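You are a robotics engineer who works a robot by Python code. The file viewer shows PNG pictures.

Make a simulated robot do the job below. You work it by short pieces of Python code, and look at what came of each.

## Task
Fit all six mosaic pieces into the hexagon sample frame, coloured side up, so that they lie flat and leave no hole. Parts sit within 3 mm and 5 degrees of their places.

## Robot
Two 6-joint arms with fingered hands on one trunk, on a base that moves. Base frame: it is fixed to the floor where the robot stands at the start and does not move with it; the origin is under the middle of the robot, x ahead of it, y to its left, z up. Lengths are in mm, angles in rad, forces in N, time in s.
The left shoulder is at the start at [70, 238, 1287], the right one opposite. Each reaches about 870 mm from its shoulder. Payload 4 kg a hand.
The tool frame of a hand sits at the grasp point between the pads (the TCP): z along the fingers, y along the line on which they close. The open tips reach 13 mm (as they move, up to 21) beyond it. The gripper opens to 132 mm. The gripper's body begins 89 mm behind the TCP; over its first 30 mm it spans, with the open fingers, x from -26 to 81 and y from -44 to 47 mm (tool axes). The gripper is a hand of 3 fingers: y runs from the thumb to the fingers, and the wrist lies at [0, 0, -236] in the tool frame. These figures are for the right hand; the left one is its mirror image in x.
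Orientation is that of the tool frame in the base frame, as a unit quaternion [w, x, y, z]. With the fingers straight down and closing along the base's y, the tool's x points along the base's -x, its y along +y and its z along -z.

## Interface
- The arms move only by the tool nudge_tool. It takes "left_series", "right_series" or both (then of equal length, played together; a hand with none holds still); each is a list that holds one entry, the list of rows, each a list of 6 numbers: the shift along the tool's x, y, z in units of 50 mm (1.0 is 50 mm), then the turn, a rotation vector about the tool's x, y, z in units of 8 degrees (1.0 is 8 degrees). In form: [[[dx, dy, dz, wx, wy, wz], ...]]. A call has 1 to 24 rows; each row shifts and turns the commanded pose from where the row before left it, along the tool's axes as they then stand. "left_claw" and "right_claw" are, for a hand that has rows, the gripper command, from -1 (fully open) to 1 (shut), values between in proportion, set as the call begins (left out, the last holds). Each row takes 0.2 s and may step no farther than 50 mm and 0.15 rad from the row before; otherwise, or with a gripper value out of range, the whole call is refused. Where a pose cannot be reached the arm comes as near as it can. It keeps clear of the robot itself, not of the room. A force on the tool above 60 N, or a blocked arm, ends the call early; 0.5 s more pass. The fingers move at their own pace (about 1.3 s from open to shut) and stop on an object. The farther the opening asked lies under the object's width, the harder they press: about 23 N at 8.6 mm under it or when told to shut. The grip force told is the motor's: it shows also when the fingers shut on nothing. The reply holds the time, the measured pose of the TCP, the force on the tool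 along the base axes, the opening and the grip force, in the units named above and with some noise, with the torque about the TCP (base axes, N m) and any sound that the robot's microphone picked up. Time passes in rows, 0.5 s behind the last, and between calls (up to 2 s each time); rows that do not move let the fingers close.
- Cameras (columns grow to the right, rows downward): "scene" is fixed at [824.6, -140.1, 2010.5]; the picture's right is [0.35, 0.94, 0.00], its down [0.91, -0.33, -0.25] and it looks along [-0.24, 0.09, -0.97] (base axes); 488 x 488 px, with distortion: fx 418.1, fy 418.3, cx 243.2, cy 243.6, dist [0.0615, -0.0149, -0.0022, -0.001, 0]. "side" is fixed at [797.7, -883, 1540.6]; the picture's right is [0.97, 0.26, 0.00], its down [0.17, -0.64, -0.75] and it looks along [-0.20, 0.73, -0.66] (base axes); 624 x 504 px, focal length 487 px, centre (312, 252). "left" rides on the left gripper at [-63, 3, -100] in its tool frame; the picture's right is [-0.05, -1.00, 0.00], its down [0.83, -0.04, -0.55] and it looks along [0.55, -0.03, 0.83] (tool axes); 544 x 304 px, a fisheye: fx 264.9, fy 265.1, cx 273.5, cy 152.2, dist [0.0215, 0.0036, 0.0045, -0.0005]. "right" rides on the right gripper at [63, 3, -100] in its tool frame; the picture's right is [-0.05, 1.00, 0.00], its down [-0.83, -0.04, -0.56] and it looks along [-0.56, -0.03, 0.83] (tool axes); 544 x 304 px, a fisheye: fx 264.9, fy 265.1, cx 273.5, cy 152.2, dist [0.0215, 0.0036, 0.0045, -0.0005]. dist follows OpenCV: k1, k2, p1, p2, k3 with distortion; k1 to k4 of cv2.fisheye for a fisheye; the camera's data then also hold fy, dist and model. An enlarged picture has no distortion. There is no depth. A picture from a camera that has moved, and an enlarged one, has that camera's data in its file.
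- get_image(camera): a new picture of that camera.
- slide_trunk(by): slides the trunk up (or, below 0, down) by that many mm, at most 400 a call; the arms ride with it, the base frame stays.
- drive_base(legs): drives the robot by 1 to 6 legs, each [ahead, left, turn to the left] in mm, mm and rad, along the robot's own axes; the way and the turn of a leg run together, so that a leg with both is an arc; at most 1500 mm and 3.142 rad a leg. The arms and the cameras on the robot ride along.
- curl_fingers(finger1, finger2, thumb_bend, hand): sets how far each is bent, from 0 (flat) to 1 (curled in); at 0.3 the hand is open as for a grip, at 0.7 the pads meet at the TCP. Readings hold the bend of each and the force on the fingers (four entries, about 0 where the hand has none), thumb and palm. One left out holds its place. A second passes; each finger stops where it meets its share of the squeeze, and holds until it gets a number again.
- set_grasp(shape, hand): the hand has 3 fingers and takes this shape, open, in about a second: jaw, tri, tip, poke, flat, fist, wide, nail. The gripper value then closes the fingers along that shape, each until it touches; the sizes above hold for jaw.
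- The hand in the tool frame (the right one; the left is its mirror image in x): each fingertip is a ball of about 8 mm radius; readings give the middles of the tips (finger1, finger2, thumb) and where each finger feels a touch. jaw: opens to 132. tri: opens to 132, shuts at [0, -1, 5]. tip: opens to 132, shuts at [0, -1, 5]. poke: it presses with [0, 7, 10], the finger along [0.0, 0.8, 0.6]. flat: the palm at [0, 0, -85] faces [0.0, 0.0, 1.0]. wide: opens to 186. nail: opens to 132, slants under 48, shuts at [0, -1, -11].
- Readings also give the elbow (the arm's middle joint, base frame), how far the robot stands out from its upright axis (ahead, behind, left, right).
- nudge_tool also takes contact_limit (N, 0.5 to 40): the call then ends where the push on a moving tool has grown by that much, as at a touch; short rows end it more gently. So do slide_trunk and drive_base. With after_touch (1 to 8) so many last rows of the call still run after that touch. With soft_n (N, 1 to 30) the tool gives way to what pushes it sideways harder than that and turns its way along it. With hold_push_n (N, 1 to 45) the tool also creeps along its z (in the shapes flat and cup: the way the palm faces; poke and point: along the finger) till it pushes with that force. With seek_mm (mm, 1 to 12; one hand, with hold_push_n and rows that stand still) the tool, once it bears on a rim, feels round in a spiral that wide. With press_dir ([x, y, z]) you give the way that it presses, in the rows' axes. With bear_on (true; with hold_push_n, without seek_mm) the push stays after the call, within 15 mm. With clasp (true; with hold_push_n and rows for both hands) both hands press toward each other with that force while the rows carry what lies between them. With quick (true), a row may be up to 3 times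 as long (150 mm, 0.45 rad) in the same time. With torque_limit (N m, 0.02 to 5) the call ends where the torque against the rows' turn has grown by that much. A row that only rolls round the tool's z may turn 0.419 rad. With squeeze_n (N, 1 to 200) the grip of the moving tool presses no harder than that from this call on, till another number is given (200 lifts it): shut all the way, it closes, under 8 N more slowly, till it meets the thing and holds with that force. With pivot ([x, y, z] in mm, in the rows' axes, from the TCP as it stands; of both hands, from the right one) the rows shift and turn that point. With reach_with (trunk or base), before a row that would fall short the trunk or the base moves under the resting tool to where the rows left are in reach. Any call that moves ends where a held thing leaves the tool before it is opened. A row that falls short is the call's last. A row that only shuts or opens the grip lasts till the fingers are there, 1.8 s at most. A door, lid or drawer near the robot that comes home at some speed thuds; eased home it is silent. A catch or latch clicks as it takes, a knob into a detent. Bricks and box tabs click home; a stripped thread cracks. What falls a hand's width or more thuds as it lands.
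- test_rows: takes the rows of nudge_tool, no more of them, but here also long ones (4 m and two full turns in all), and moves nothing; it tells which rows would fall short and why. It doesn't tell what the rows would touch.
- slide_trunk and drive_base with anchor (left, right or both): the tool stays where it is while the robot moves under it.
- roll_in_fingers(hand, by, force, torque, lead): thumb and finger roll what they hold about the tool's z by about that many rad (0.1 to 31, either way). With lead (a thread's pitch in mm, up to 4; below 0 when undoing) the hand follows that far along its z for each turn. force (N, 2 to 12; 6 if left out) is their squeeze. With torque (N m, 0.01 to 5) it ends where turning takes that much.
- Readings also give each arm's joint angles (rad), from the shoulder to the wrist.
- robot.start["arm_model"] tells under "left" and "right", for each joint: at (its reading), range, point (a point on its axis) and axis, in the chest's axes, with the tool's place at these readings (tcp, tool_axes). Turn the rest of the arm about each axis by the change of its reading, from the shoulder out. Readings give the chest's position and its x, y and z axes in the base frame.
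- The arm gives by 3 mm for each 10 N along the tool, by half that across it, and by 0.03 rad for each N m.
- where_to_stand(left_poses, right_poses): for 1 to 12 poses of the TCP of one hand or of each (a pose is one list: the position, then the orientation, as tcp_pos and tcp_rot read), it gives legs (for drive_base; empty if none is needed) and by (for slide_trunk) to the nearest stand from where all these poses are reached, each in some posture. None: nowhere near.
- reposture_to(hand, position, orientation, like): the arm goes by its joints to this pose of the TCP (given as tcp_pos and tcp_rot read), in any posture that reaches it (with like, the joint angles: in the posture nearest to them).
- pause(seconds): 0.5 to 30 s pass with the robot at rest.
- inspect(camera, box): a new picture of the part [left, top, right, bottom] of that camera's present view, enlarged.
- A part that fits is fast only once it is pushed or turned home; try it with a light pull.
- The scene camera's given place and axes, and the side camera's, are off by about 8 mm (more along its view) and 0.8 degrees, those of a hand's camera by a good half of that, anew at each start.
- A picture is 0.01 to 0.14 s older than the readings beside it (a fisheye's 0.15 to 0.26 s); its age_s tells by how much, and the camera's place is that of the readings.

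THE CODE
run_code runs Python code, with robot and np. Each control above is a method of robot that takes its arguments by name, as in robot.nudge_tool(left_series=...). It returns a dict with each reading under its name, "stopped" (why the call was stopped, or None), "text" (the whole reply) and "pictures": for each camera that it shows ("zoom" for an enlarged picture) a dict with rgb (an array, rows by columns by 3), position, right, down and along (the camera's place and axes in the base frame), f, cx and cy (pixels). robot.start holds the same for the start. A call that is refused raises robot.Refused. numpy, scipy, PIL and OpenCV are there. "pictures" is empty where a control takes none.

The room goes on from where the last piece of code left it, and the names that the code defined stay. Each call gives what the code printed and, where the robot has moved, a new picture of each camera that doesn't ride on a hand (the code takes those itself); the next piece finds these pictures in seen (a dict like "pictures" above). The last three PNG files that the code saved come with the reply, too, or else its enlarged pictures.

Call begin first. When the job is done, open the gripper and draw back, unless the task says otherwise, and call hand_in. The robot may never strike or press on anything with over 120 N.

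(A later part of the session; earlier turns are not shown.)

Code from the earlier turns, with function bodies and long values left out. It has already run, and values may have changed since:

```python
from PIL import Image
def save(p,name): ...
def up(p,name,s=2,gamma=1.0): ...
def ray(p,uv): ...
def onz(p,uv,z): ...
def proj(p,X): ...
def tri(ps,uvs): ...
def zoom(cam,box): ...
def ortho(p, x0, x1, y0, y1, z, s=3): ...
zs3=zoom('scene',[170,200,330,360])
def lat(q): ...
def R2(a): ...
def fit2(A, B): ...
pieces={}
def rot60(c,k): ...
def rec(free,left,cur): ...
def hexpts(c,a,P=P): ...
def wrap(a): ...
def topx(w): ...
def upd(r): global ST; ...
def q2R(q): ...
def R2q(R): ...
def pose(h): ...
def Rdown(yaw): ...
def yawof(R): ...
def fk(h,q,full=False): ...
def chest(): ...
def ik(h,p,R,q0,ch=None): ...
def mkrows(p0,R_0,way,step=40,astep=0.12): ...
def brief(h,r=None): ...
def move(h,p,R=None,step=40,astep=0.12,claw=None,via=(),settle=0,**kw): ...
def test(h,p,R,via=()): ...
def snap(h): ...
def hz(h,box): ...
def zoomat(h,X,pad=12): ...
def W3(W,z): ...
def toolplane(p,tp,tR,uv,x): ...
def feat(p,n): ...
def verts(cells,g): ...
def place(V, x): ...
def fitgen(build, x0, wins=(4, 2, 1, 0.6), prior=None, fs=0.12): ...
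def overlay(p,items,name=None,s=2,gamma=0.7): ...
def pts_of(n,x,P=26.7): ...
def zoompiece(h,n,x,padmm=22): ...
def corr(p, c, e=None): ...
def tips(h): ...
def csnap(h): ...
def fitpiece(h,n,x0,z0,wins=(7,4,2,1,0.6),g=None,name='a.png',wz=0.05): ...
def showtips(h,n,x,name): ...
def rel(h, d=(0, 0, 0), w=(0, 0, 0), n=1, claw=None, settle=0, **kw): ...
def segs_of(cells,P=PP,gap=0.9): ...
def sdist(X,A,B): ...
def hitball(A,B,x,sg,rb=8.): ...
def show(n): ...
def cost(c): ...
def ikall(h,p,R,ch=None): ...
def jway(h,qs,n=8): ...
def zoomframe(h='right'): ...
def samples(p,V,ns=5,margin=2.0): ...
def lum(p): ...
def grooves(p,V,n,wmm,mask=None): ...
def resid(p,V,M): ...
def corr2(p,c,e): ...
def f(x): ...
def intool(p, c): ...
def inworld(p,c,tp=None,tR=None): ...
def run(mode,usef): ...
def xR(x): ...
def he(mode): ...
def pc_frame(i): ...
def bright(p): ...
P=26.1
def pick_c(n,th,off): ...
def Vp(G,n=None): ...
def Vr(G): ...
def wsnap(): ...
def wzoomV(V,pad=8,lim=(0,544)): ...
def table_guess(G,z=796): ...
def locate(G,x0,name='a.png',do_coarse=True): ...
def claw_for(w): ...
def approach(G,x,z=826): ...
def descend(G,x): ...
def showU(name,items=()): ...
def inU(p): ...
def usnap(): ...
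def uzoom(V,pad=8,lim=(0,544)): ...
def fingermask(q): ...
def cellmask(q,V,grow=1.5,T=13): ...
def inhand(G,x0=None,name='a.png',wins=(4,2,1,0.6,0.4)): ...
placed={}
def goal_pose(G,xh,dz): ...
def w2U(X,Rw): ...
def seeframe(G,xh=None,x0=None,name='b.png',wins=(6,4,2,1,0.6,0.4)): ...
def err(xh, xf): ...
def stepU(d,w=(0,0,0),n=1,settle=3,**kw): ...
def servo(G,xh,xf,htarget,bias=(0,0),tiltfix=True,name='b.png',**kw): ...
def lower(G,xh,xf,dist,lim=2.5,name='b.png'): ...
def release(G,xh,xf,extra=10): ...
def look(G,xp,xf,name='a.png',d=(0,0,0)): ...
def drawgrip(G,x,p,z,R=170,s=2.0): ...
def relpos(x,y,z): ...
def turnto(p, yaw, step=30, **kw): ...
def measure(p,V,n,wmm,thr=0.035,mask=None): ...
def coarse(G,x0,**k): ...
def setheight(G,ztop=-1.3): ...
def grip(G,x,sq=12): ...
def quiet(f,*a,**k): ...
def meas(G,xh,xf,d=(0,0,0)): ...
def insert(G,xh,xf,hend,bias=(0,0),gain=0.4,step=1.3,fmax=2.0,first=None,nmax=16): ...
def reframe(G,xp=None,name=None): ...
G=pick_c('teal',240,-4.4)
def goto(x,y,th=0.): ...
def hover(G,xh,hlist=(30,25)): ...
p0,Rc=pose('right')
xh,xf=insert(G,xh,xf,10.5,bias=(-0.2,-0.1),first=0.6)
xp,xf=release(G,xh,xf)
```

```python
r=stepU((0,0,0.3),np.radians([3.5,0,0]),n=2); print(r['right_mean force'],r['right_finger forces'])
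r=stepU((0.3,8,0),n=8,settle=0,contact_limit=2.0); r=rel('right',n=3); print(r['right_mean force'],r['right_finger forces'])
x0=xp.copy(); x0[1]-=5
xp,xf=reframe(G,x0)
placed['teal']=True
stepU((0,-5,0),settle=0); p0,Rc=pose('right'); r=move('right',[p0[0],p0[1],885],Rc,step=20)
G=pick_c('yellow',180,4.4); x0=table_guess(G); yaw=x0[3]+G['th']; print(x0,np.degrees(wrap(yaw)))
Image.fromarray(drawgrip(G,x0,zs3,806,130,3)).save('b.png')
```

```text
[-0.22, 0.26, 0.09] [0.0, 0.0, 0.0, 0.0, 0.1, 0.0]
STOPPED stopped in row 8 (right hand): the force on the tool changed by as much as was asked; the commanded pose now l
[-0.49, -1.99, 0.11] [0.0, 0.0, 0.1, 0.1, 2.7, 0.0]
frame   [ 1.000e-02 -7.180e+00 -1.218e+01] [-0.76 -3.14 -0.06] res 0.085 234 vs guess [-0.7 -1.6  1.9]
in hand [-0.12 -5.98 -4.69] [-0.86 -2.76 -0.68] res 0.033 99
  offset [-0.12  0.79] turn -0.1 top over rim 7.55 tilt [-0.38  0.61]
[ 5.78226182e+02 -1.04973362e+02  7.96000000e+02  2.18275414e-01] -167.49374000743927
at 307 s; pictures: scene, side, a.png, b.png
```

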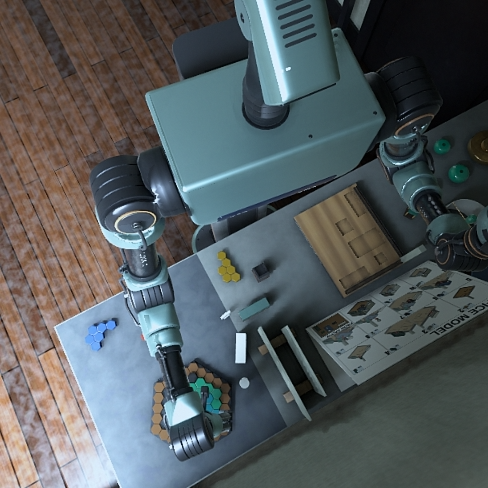

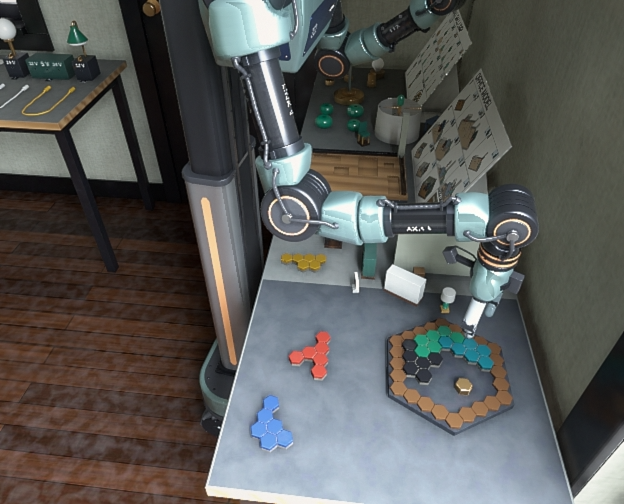

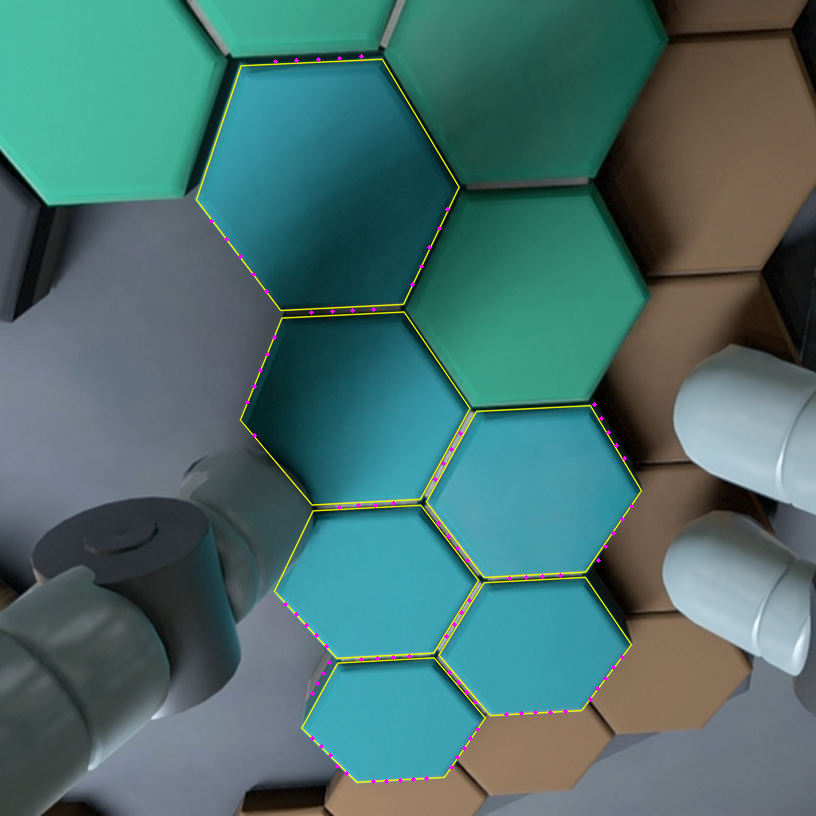

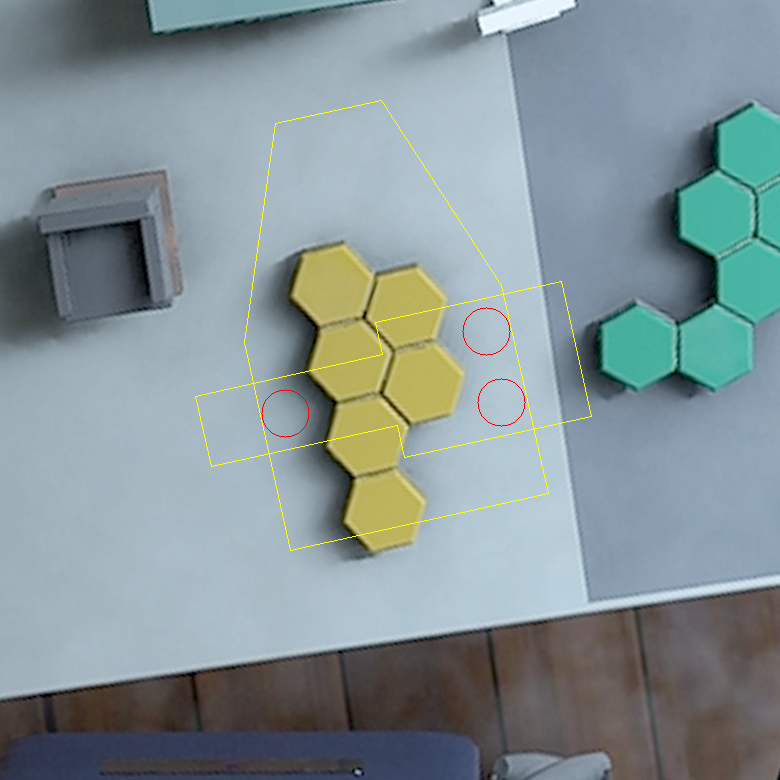

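```python
turnto(relpos(350,-340,900),yaw,claw=claw_for(56)); brief('right')
goto(230,20); goto(230,225); brief('right')
r=move('right',[x0[0]-15*np.cos(yaw),x0[1]-15*np.sin(yaw),880],Rdown(yaw),settle=3); brief('right')
xg,zg=locate(G,x0); showU('b.png')
xg2,zg2=approach(G,xg)
```

```text
right [ 813.2 -320.8  897.5] yaw -167.4 tilt [0.23 0.03] F [-0.3, 0.5, 0.0] w 55.8 g 0.1 q [-0.21  0.5   0.    2.    0.49 -1.73  1.56] stop None
base [228.4, 17.4, 0.006] None
base [230.1, 228.5, 0.008] None
right [ 585.6 -111.5  896.4] yaw -167.3 tilt [0.11 0.01] F [-0.5, 0.5, -1.0] w 55.8 g 0.1 q [-0.21  0.5   0.    2.    0.49 -1.73  1.56] stop None
right [ 592.4 -102.8  881. ] yaw -167.3 tilt [0.23 0.03] F [-0.7, 0.4, 0.1] w 55.8 g 0.1 q [-0.18  0.41  0.    1.94  0.41 -1.72  1.5 ] stop None
yellow [ 572.66 -100.67  796.2 ] 12.67 res 0.075 133
right [ 572.6 -100.8  825.7] yaw -167.5 tilt [-0.13  0.1 ] F [0.1, -0.2, 0.7] w 55.8 g 0.0 q [-0.25  0.35  0.    1.83  0.34 -1.57  1.45] stop None
yellow [ 574.48 -100.09  796.66] 12.73 res 0.078 132
shift [1.8 0.6 0.5] 0.1
at 319 s; pictures: scene, side, b.png, a.png
```

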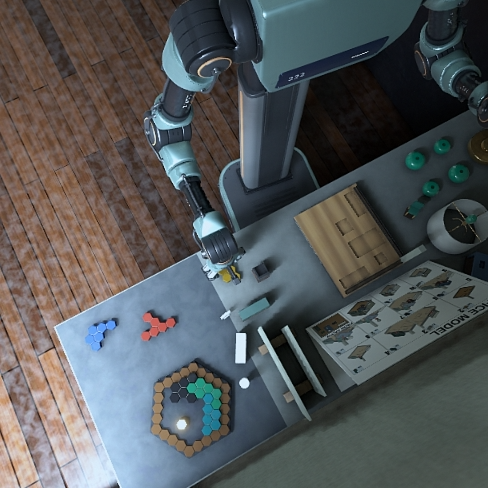

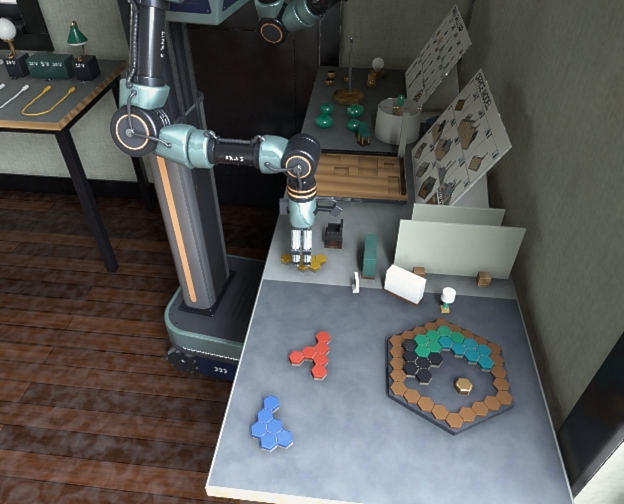

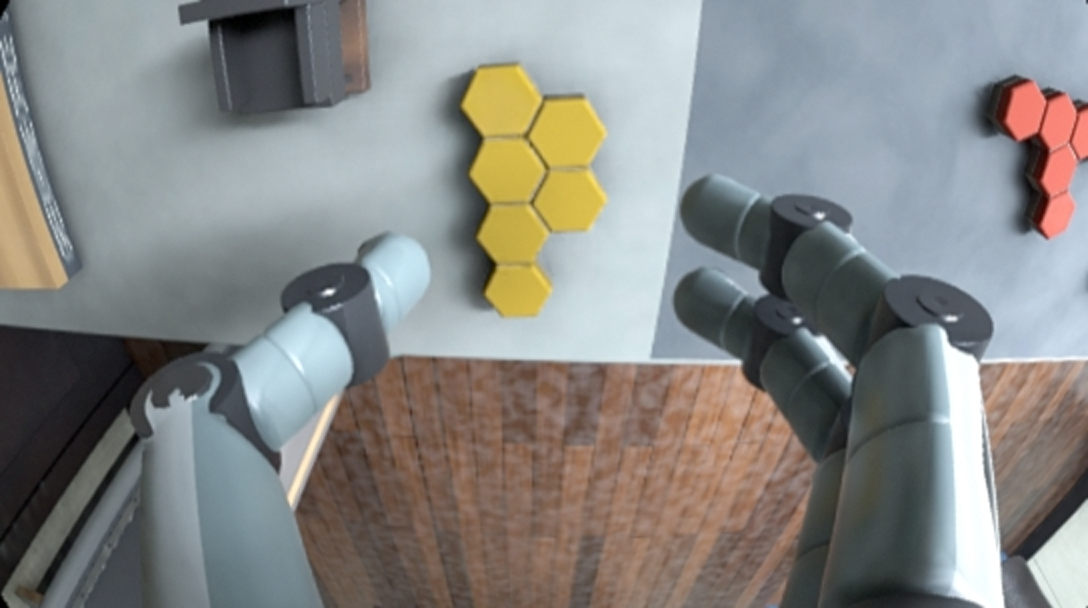

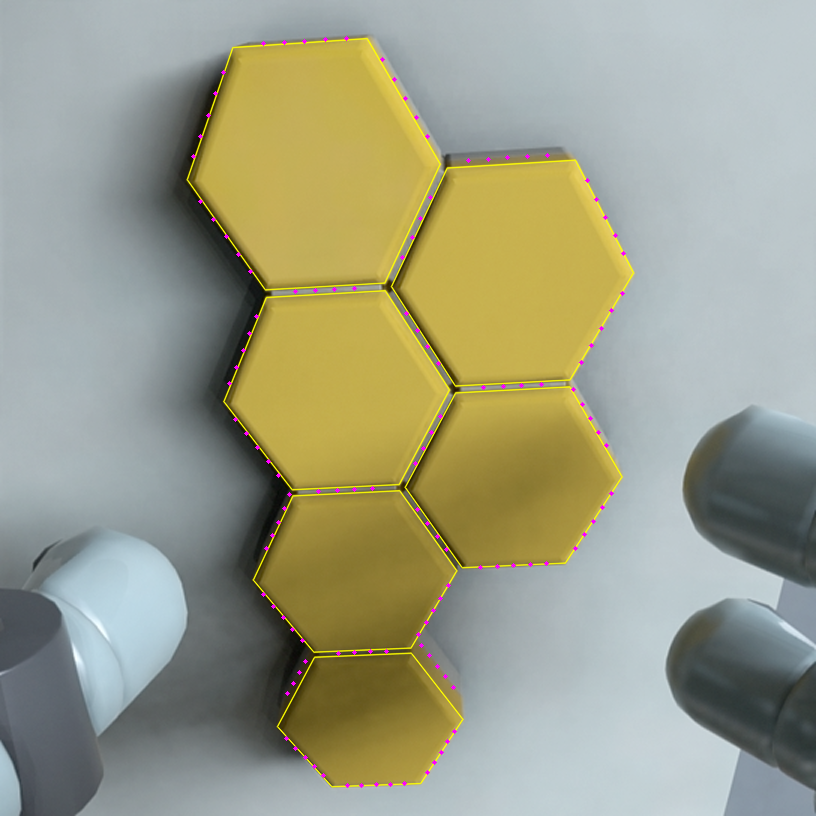

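```python
r=descend(G,xg2)
if pose('right')[0][2]<797.5:
    x=setheight(G,-0.5); xh=grip(G,x,sq=14); up(zoom('side',[255,215,355,295]),'c.png',1.5,0.7)
```

```text
STOPPED stopped in row 10 (right hand): the force on the tool changed by as much as was asked; the commanded pose now 
right [ 574.1 -100.   795.6] yaw -167.5 tilt [-0.13  0.1 ] F [-0.5, -0.2, 0.2] w 56.2 g 0.1 q [-0.23  0.3   0.    1.72  0.3  -1.49  1.41] stop stopped in row 10 (right hand): the force on the tool changed by as much as was asked; the commanded pose now lies on the row's line, as far along as the tool got
[[12.8, 35.6, 4.2], [-12.0, 36.6, 4.9], [-0.1, -36.8, 3.4]] [0.1, 0.0, 0.0, 0.0, 0.1, 0.0]
in hand [1.15 0.95 2.29] [0.2  0.08 0.54] res 0.105 130
in hand [-0.69 -0.69 -0.48] [-0.29 -0.52  0.56] res 0.094 131
right [ 572.8 -100.1  797.6] yaw -167.1 tilt [-0.24  0.09] F [0.3, 0.1, -0.2] w 35.3 g 14.2 q [-0.23  0.31  0.    1.73  0.3  -1.5   1.4 ] stop None
[[11.8, 24.7, 5.0], [-12.0, 24.9, 5.0], [-0.1, -27.0, 4.3]] [6.1, 6.6, 0.0, 0.0, 12.1, 0.0]
in hand [-0.73 -1.01 -0.59] [-0.69 -0.6   0.59] res 0.075 106
right [573.5 -99.2 821.4] yaw -167.1 tilt [-0.24  0.09] F [0.2, -0.6, -0.6] w 35.1 g 14.3 q [-0.24  0.34  0.    1.82  0.33 -1.56  1.44] stop None
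[[11.8, 24.7, 5.0], [-12.0, 24.9, 5.0], [-0.1, -27.0, 4.3]] [6.0, 6.4, 0.0, 0.1, 12.0, 0.1] [-0.08, 0.28, -0.84]
in hand [-0.66 -0.94 -1.14] [-0.76 -0.05  0.27] res 0.04 106
at 328 s; pictures: scene, side, a.png, c.png
```

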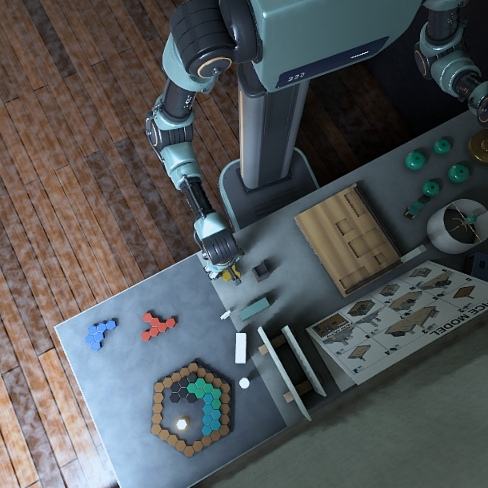

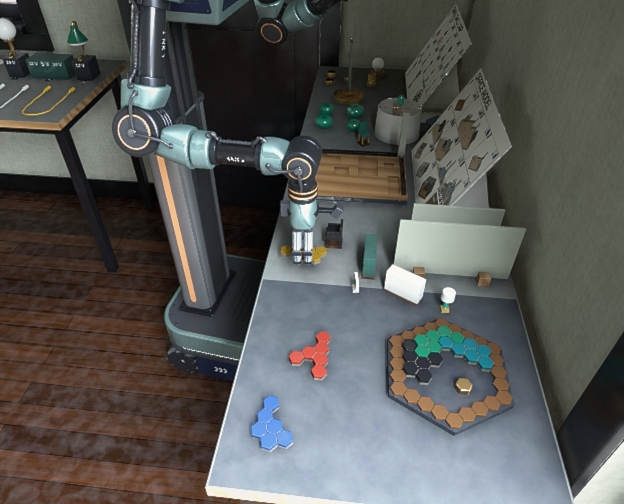

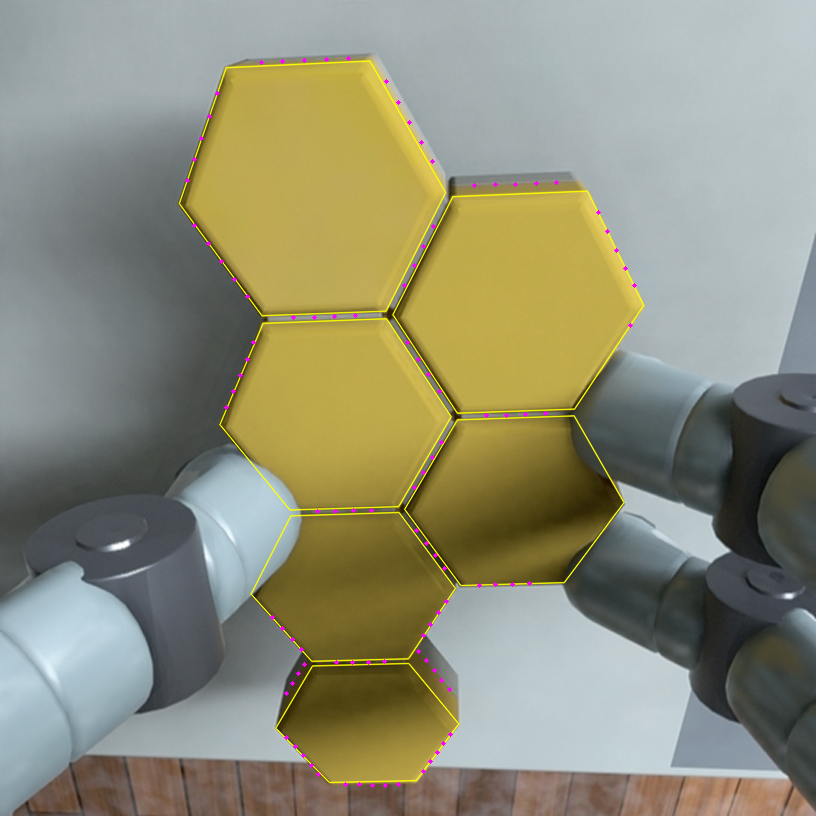

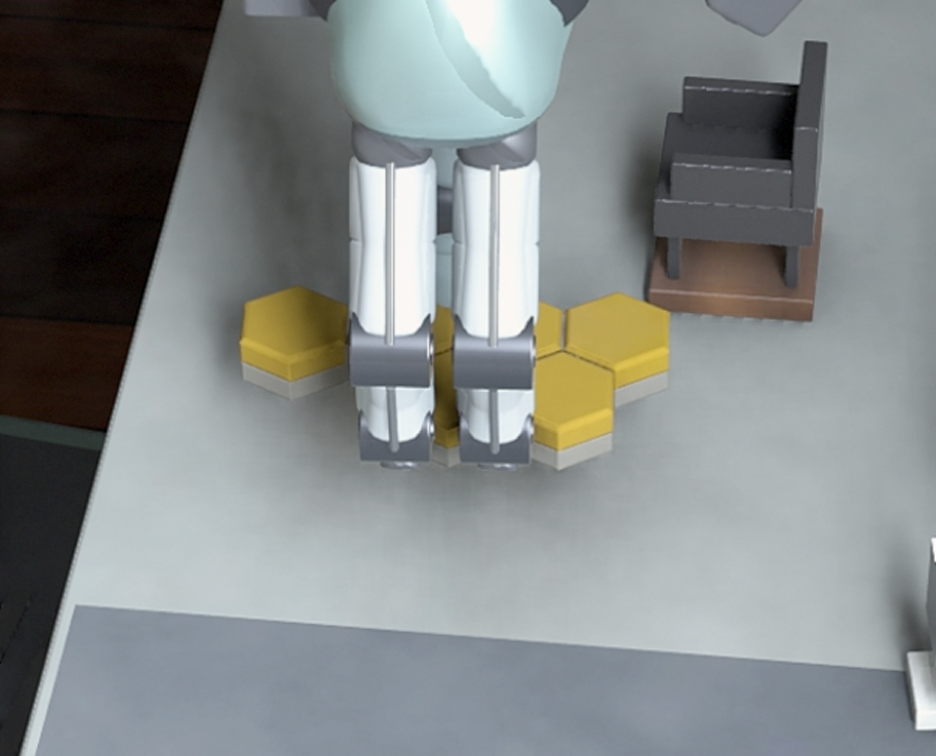

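```python
p0,Rc=pose('right'); move('right',[p0[0],p0[1],900],None,step=20); move('right',relpos(350,-340,905),None,step=20)
goto(230,20); goto(460,20)
xh,xf=hover(G,xh,(32,27.5))
up(zoom('side',[395,320,505,410]),'c.png',1.5,0.8)
```

```text
base [228.3, 20.4, 0.011] None
base [460.5, 16.0, 0.009] None
[ 917.7 -327.9  852.8] -80.8 [ 0.13  0.31  0.    1.52  0.31 -1.65 -0.16]
right [ 916.7 -325.3  852.8] yaw -81.1 tilt [0.05 0.41] F [0.4, 0.6, 0.2] w 35.0 g 14.0 q [ 0.12  0.32  0.    1.54  0.32 -1.65 -0.16] stop None
in hand [-0.72 -0.86 -0.65] [-0.68 -0.    0.51] res 0.049 106
frame   [ -0.49  -0.38 -50.16] [-0.54  0.   -0.05] res 0.153 192 vs guess [-2.9  0.1  0.9]
  offset [-0.18 -0.48] turn -0.14 top over rim 49.51 tilt [ 0.01 -0.56]
  offset [ 0.16 -0.05] turn -0.22 top over rim 31.49 tilt [ 0.83 -1.09]
  offset [0.14 0.22] turn 0.25 top over rim 28.22 tilt [ 0.73 -0.52]
frame   [ -1.16  -1.13 -28.96] [-1.01 -0.05  0.54] res 0.09 221 vs guess [-0. -0. -0.]
at 342 s; pictures: scene, side, a.png, b.png, c.png
```

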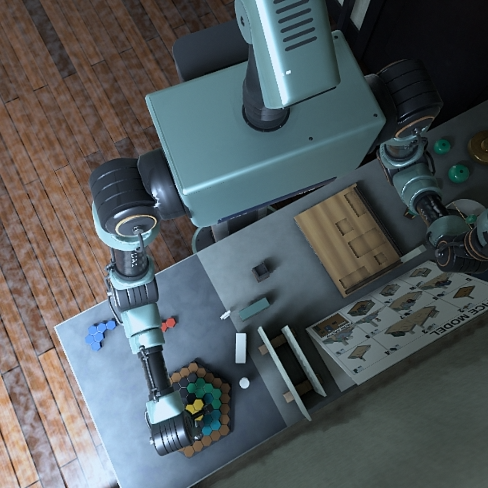

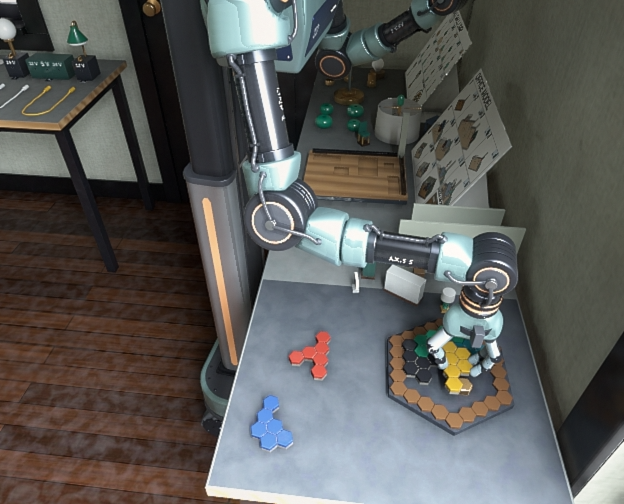

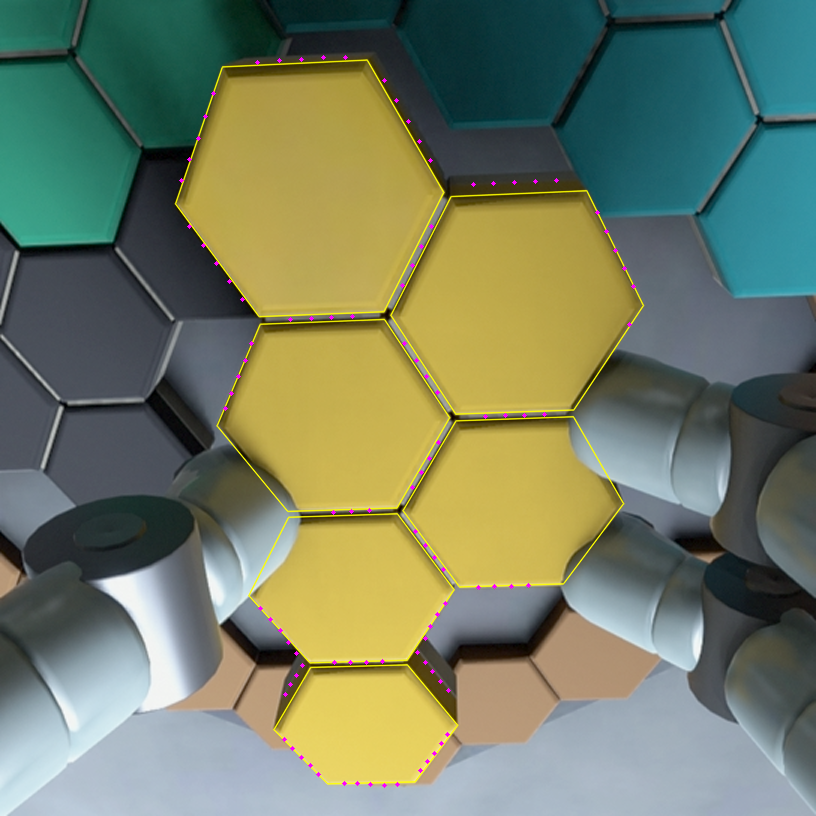

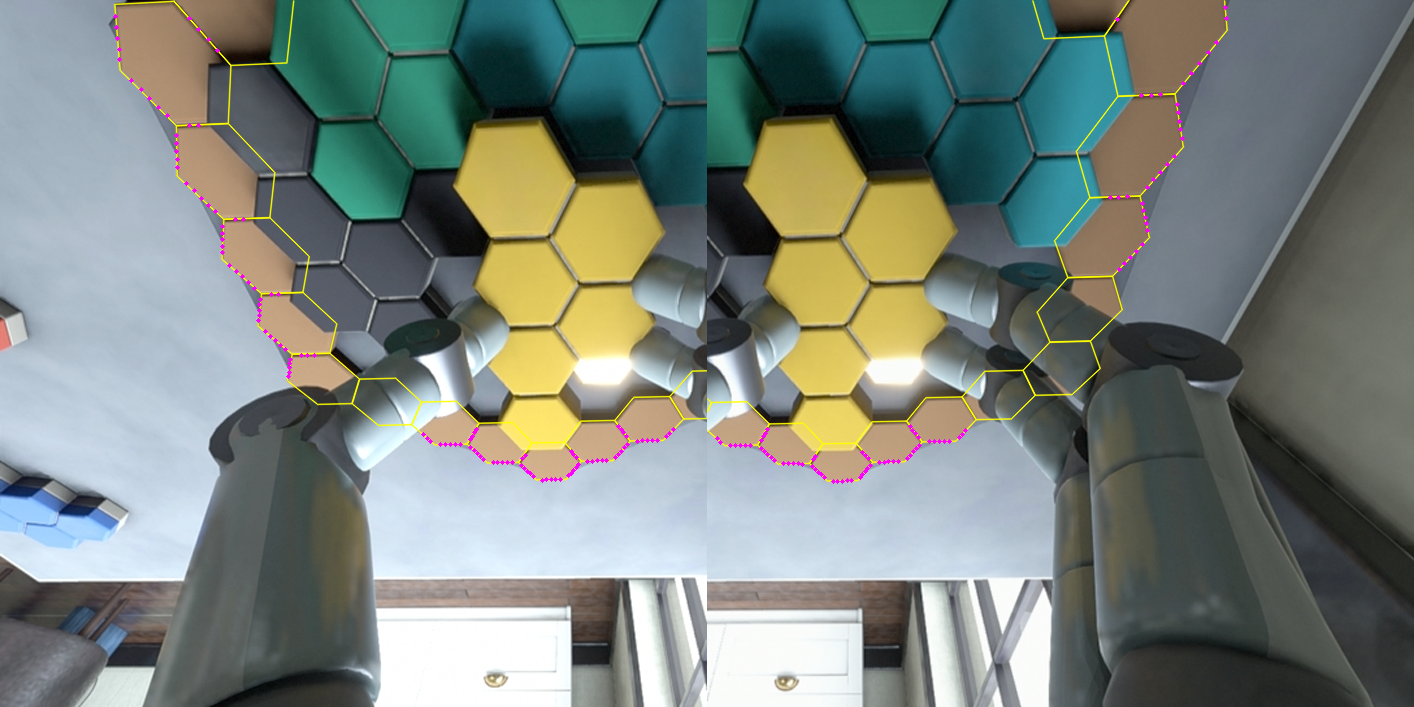

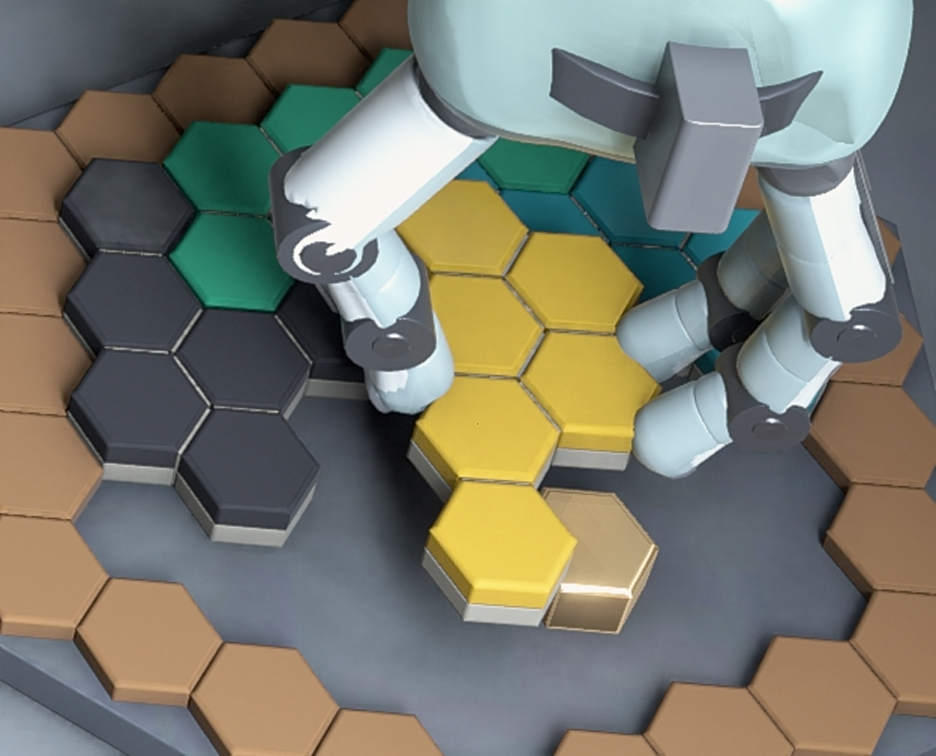

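```python
xh,xf=insert(G,xh,xf,7.7,bias=(-0.4,-0.3),first=0.6,nmax=20)
up(hz('right',[170,10,400,240]),'a.png',1.8,0.8)
```

```text
off -0.12  0.45 turn  0.24 h 26.98 tilt  0.38 -0.33 F [ 0.3  0.3 -0.8] hand [-0.8 -0.9 -0.7] [-0.8  1.1] frz -27.7 
off -0.94 -0.42 turn  0.25 h 25.81 tilt  0.46 -0.46 F [ 0.1 -0.  -0.9] hand [-0.8 -0.9 -0.7] [-0.9  1.2] frz -26.5 
off -0.39 -0.98 turn  0.25 h 24.57 tilt  0.46 -0.48 F [ 0.3 -0.  -0.8] hand [-0.8 -0.9 -0.7] [-0.9  1.2] frz -25.3 
off -0.43 -0.08 turn  0.24 h 23.07 tilt  0.46 -0.52 F [ 0.3  0.1 -0.8] hand [-0.8 -0.9 -0.7] [-0.9  1.3] frz -23.7 
off -0.86  0.04 turn  0.70 h 22.33 tilt -0.97  0.91 F [-0.1  0.1 -0.8] hand [-0.8 -0.7 -0.2] [ 0.5 -0.2] frz -22.5 
off  0.05  0.04 turn  0.11 h 20.76 tilt  0.26  0.48 F [-0.   0.2 -0.9] hand [-0.8 -0.7 -0.2] [-0.2 -0. ] frz -20.9 
off -0.30  0.04 turn -0.05 h 19.53 tilt  0.82  0.43 F [ 0.6  0.1 -0.9] hand [-0.9 -0.8 -0.2] [-0.8  0. ] frz -19.7 
off -0.49 -0.22 turn -0.06 h 17.75 tilt -0.06 -0.20 F [-0.2  0.  -0.6] hand [-0.8 -0.8 -0.4] [-0.6  0.3] frz -18.1 
off -0.87 -0.31 turn -0.08 h 16.45 tilt -0.10 -0.37 F [-0.1 -0.2 -0.7] hand [-0.8 -0.8 -0.4] [-0.6  0.4] frz -16.9 
off -0.26  1.03 turn -0.33 h 15.40 tilt  2.06  0.04 F [-0.2  0.6 -0.7] hand [-0.9  0.  -0.1] [-2.7  0. ] frz -15.5 
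off -0.74 -0.15 turn -0.24 h 13.94 tilt  0.71 -0.11 F [ 0.1  0.3 -1.3] hand [-0.9  0.  -0.1] [-2.5  0.2] frz -14.0 
off -0.19 -0.70 turn -0.26 h 12.53 tilt  0.76 -0.12 F [-0.2  0.1 -0.7] hand [-0.9 -0.  -0.1] [-2.5  0.2] frz -12.7 
off -0.38 -0.88 turn -0.23 h 11.09 tilt -0.05  0.27 F [ 0.4  0.3 -0.7] hand [-0.8 -0.4 -0.4] [-1.7 -0.2] frz -11.5 
off -0.07  0.23 turn -0.14 h  9.64 tilt -0.81  0.52 F [ 0.1  0.1 -0.7] hand [-0.8 -0.5 -0.5] [-0.9 -0.4] frz -10.2 
off -0.32 -0.01 turn -0.04 h  8.77 tilt  0.76 -0.23 F [0.4 0.1 0.6] hand [-0.8 -0.5 -0.5] [-2.  0.] frz -9.3 
off -0.31  0.02 turn -0.19 h  8.64 tilt  1.17 -0.32 F [-0.8  1.4  1.5] hand [-0.9 -0.4 -0.3] [-2.4  0.1] frz -8.9
at 362 s; pictures: scene, side, a.png
```

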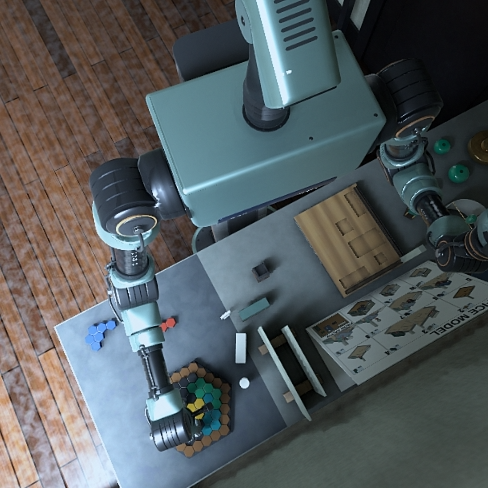

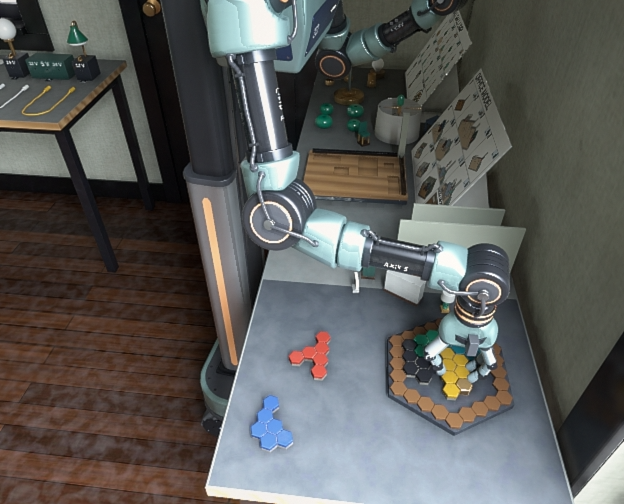

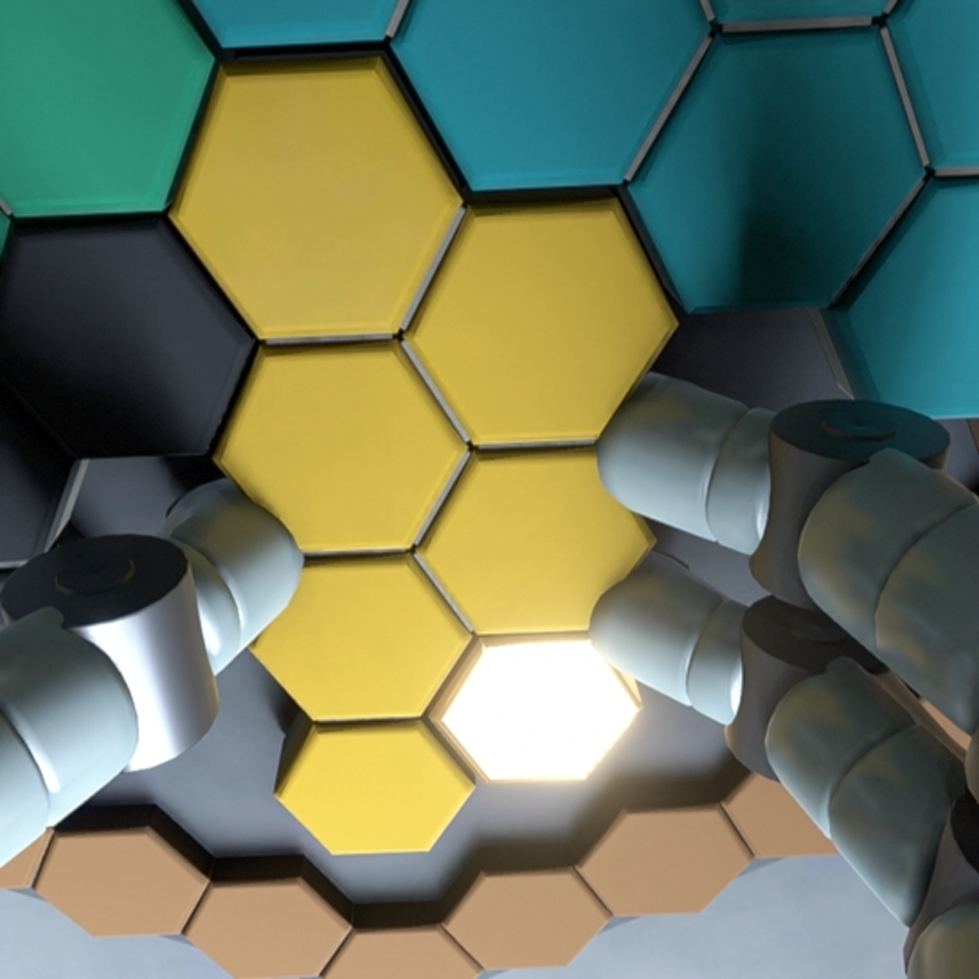

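```python
xp,xf=release(G,xh,xf,extra=8)
placed['yellow']=True
p0,Rc=pose('right'); r=move('right',[p0[0],p0[1],p0[2]+16],Rc,step=4,contact_limit=3)
r=move('right',[p0[0],p0[1],885],Rc,step=20); brief('right')
def survey(names,yawd=None,name='b.png',z=885):
    # all placed pieces against the rim, in frame axes
    G0=dict(n=None,th=0.,mid=np.zeros(2))
    xf=quiet(seeframe,G0,None,None,name=None,wins=(5,3,2,1,0.5)); out={}
    for n in names:
        Gn=dict(n=n,th=0.,mid=(lat(pieces[n]['goal'])*P).mean(0)); x0=xf.copy(); x0[:3]=place(np.r_[Gn['mid'],7.9][None],xf)[0]
        V=Vp(Gn); z=uzoom(place(V,x0)); feat(z,n); lum(z); q=inU(z); q['mask']=fingermask(q); q['toponly']=True
        x,s,Ms=fitgen(lambda x:[(q,place(V,x),n)],x0,wins=(2,1,0.6,0.4),prior=lambda x:(x[4:6]-x0[4:6])*5)
        d=xR(xf).T@(x[:3]-x0[:3]); hs=((place(V,x).reshape(-1,18,3)[:,:6].mean(1)-xf[:3])@xR(xf)[:,2])
        print(f"{n:7s} off {d[0]:5.2f} {d[1]:5.2f} turn {np.degrees(wrap(x[3]-xf[3])):5.2f} cell tops over rim",hs.round(1),'n',len(s.fun),'res',np.median(abs(s.fun)).round(3))
        out[n]=(d,wrap(x[3]-xf[3]))
    if name: up(hz('right',[122,0,426,304]),name,1.8,0.8)
    return out
r=move('right',[903,-300,900],Rdown(np.radians(-81)),claw=-1,settle=6)
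sv=survey(placed)
```

```text
right [ 915.8 -327.9  810.9] yaw -81.1 tilt [1.42 0.6 ] F [-0.6, 0.3, 0.0] w 41.3 g 0.1 q [ 0.1   0.29  0.    1.42  0.3  -1.51 -0.19] stop None
[0.37, 0.24, 0.63] [0.0, 0.0, 0.0, 0.0, 0.0, 0.0] 
in hand [-1.38 -0.1   0.59] [-0.73 -2.89  0.48] res 0.094 104
frame   [-0.96 -0.03 -8.33] [-0.51 -1.28 -0.18] res 0.065 236 vs guess [-0.4  0.5  0.6]
  offset [-0.39 -0.26] turn -0.22 top over rim 8.92 tilt [ 1.61 -0.66]
right [ 916.2 -326.7  884.1] yaw -81.1 tilt [1.5  0.52] F [0.1, 0.7, 0.2] w 41.6 g 0.1 q [ 0.1   0.36  0.    1.66  0.37 -1.72 -0.12] stop None
green   off  0.48 -0.28 turn -0.05 cell tops over rim [8.9 8.9 9.1 9.4 9.4 9.6] n 108 res 0.112
black   off  0.51  0.35 turn  0.12 cell tops over rim [7.6 7.6 7.4 7.3 7.4 7.2] n 85 res 0.05
teal    off  0.58 -0.13 turn  0.22 cell tops over rim [8.3 8.2 8.1 8.1 8.3 8.2] n 99 res 0.056
yellow  off  1.12  0.51 turn -0.00 cell tops over rim [10.3 10.7 11.2 11.6 10.7 11.2] n 84 res 0.066
at 368 s; pictures: scene, side, a.png, b.png
```

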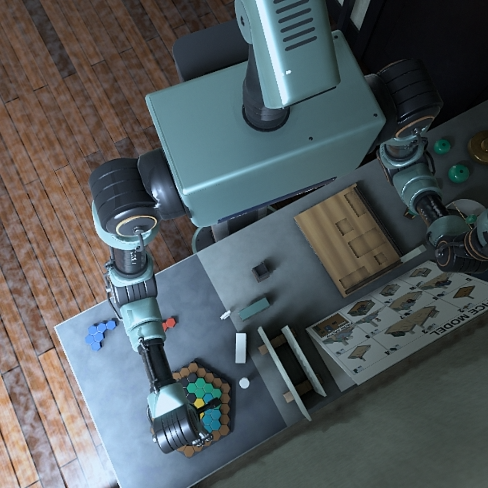

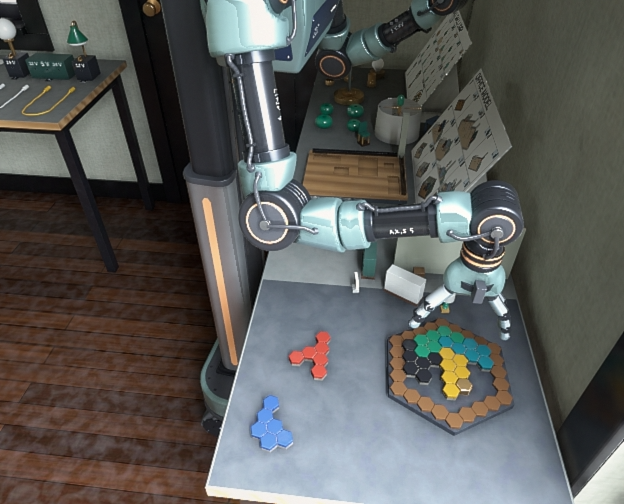

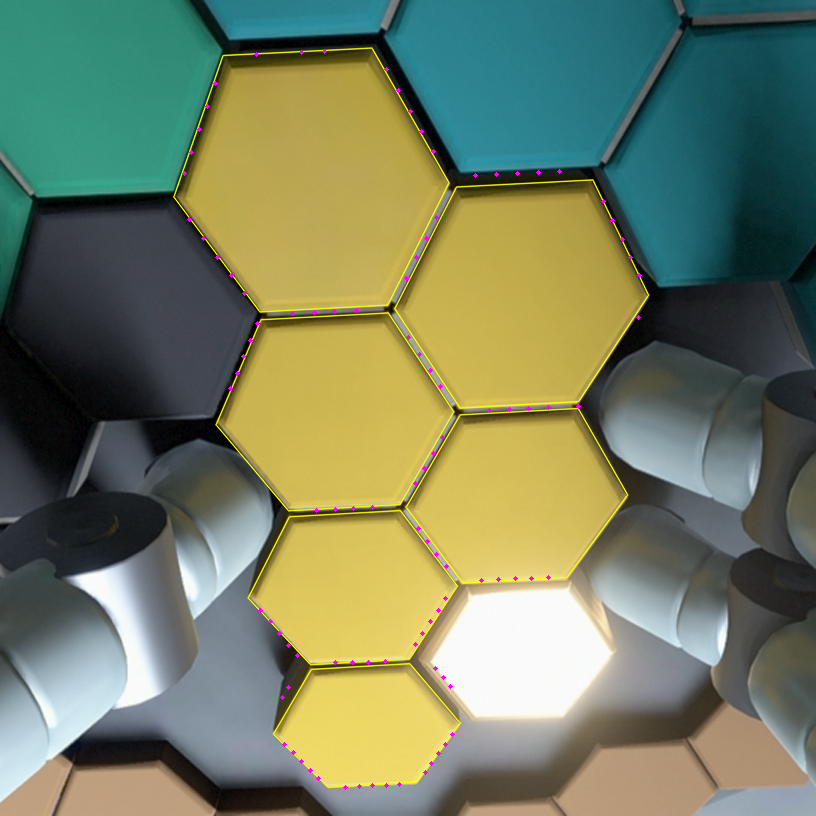

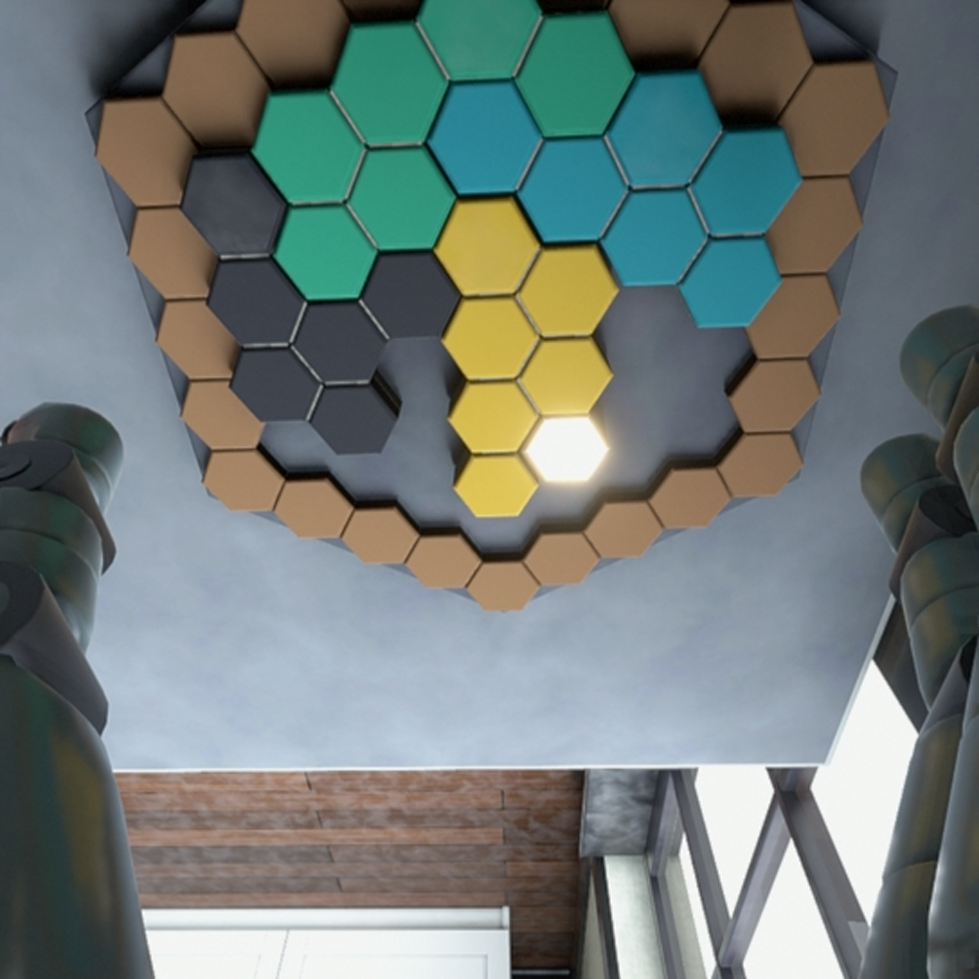

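```python
up(zoom('side',[400,330,504,414]),'a.png',2,0.8)
r=move('right',[905,-345,850],Rdown(np.radians(-170)),via=[([905,-330,890],Rdown(np.radians(-170)))],settle=4)
up(hz('right',[170,40,390,260]),'b.png',2,0.8)
sv=survey(placed,name=None)
```

```text
green   off -0.45 -0.35 turn -0.19 cell tops over rim [8.5 8.7 9.  9.  9.3 9.2] n 78 res 0.052
black   off  0.14 -0.31 turn  0.41 cell tops over rim [9.5 9.1 9.4 9.6 9.  8.9] n 86 res 0.069
teal    off  0.04 -0.22 turn -0.29 cell tops over rim [8.9 8.8 8.6 8.4 8.6 8.5] n 75 res 0.078
yellow  off -0.32  0.41 turn -0.27 cell tops over rim [8.6 8.6 8.7 8.7 8.2 8.2] n 94 res 0.071
at 372 s; pictures: scene, side, a.png, b.png
```

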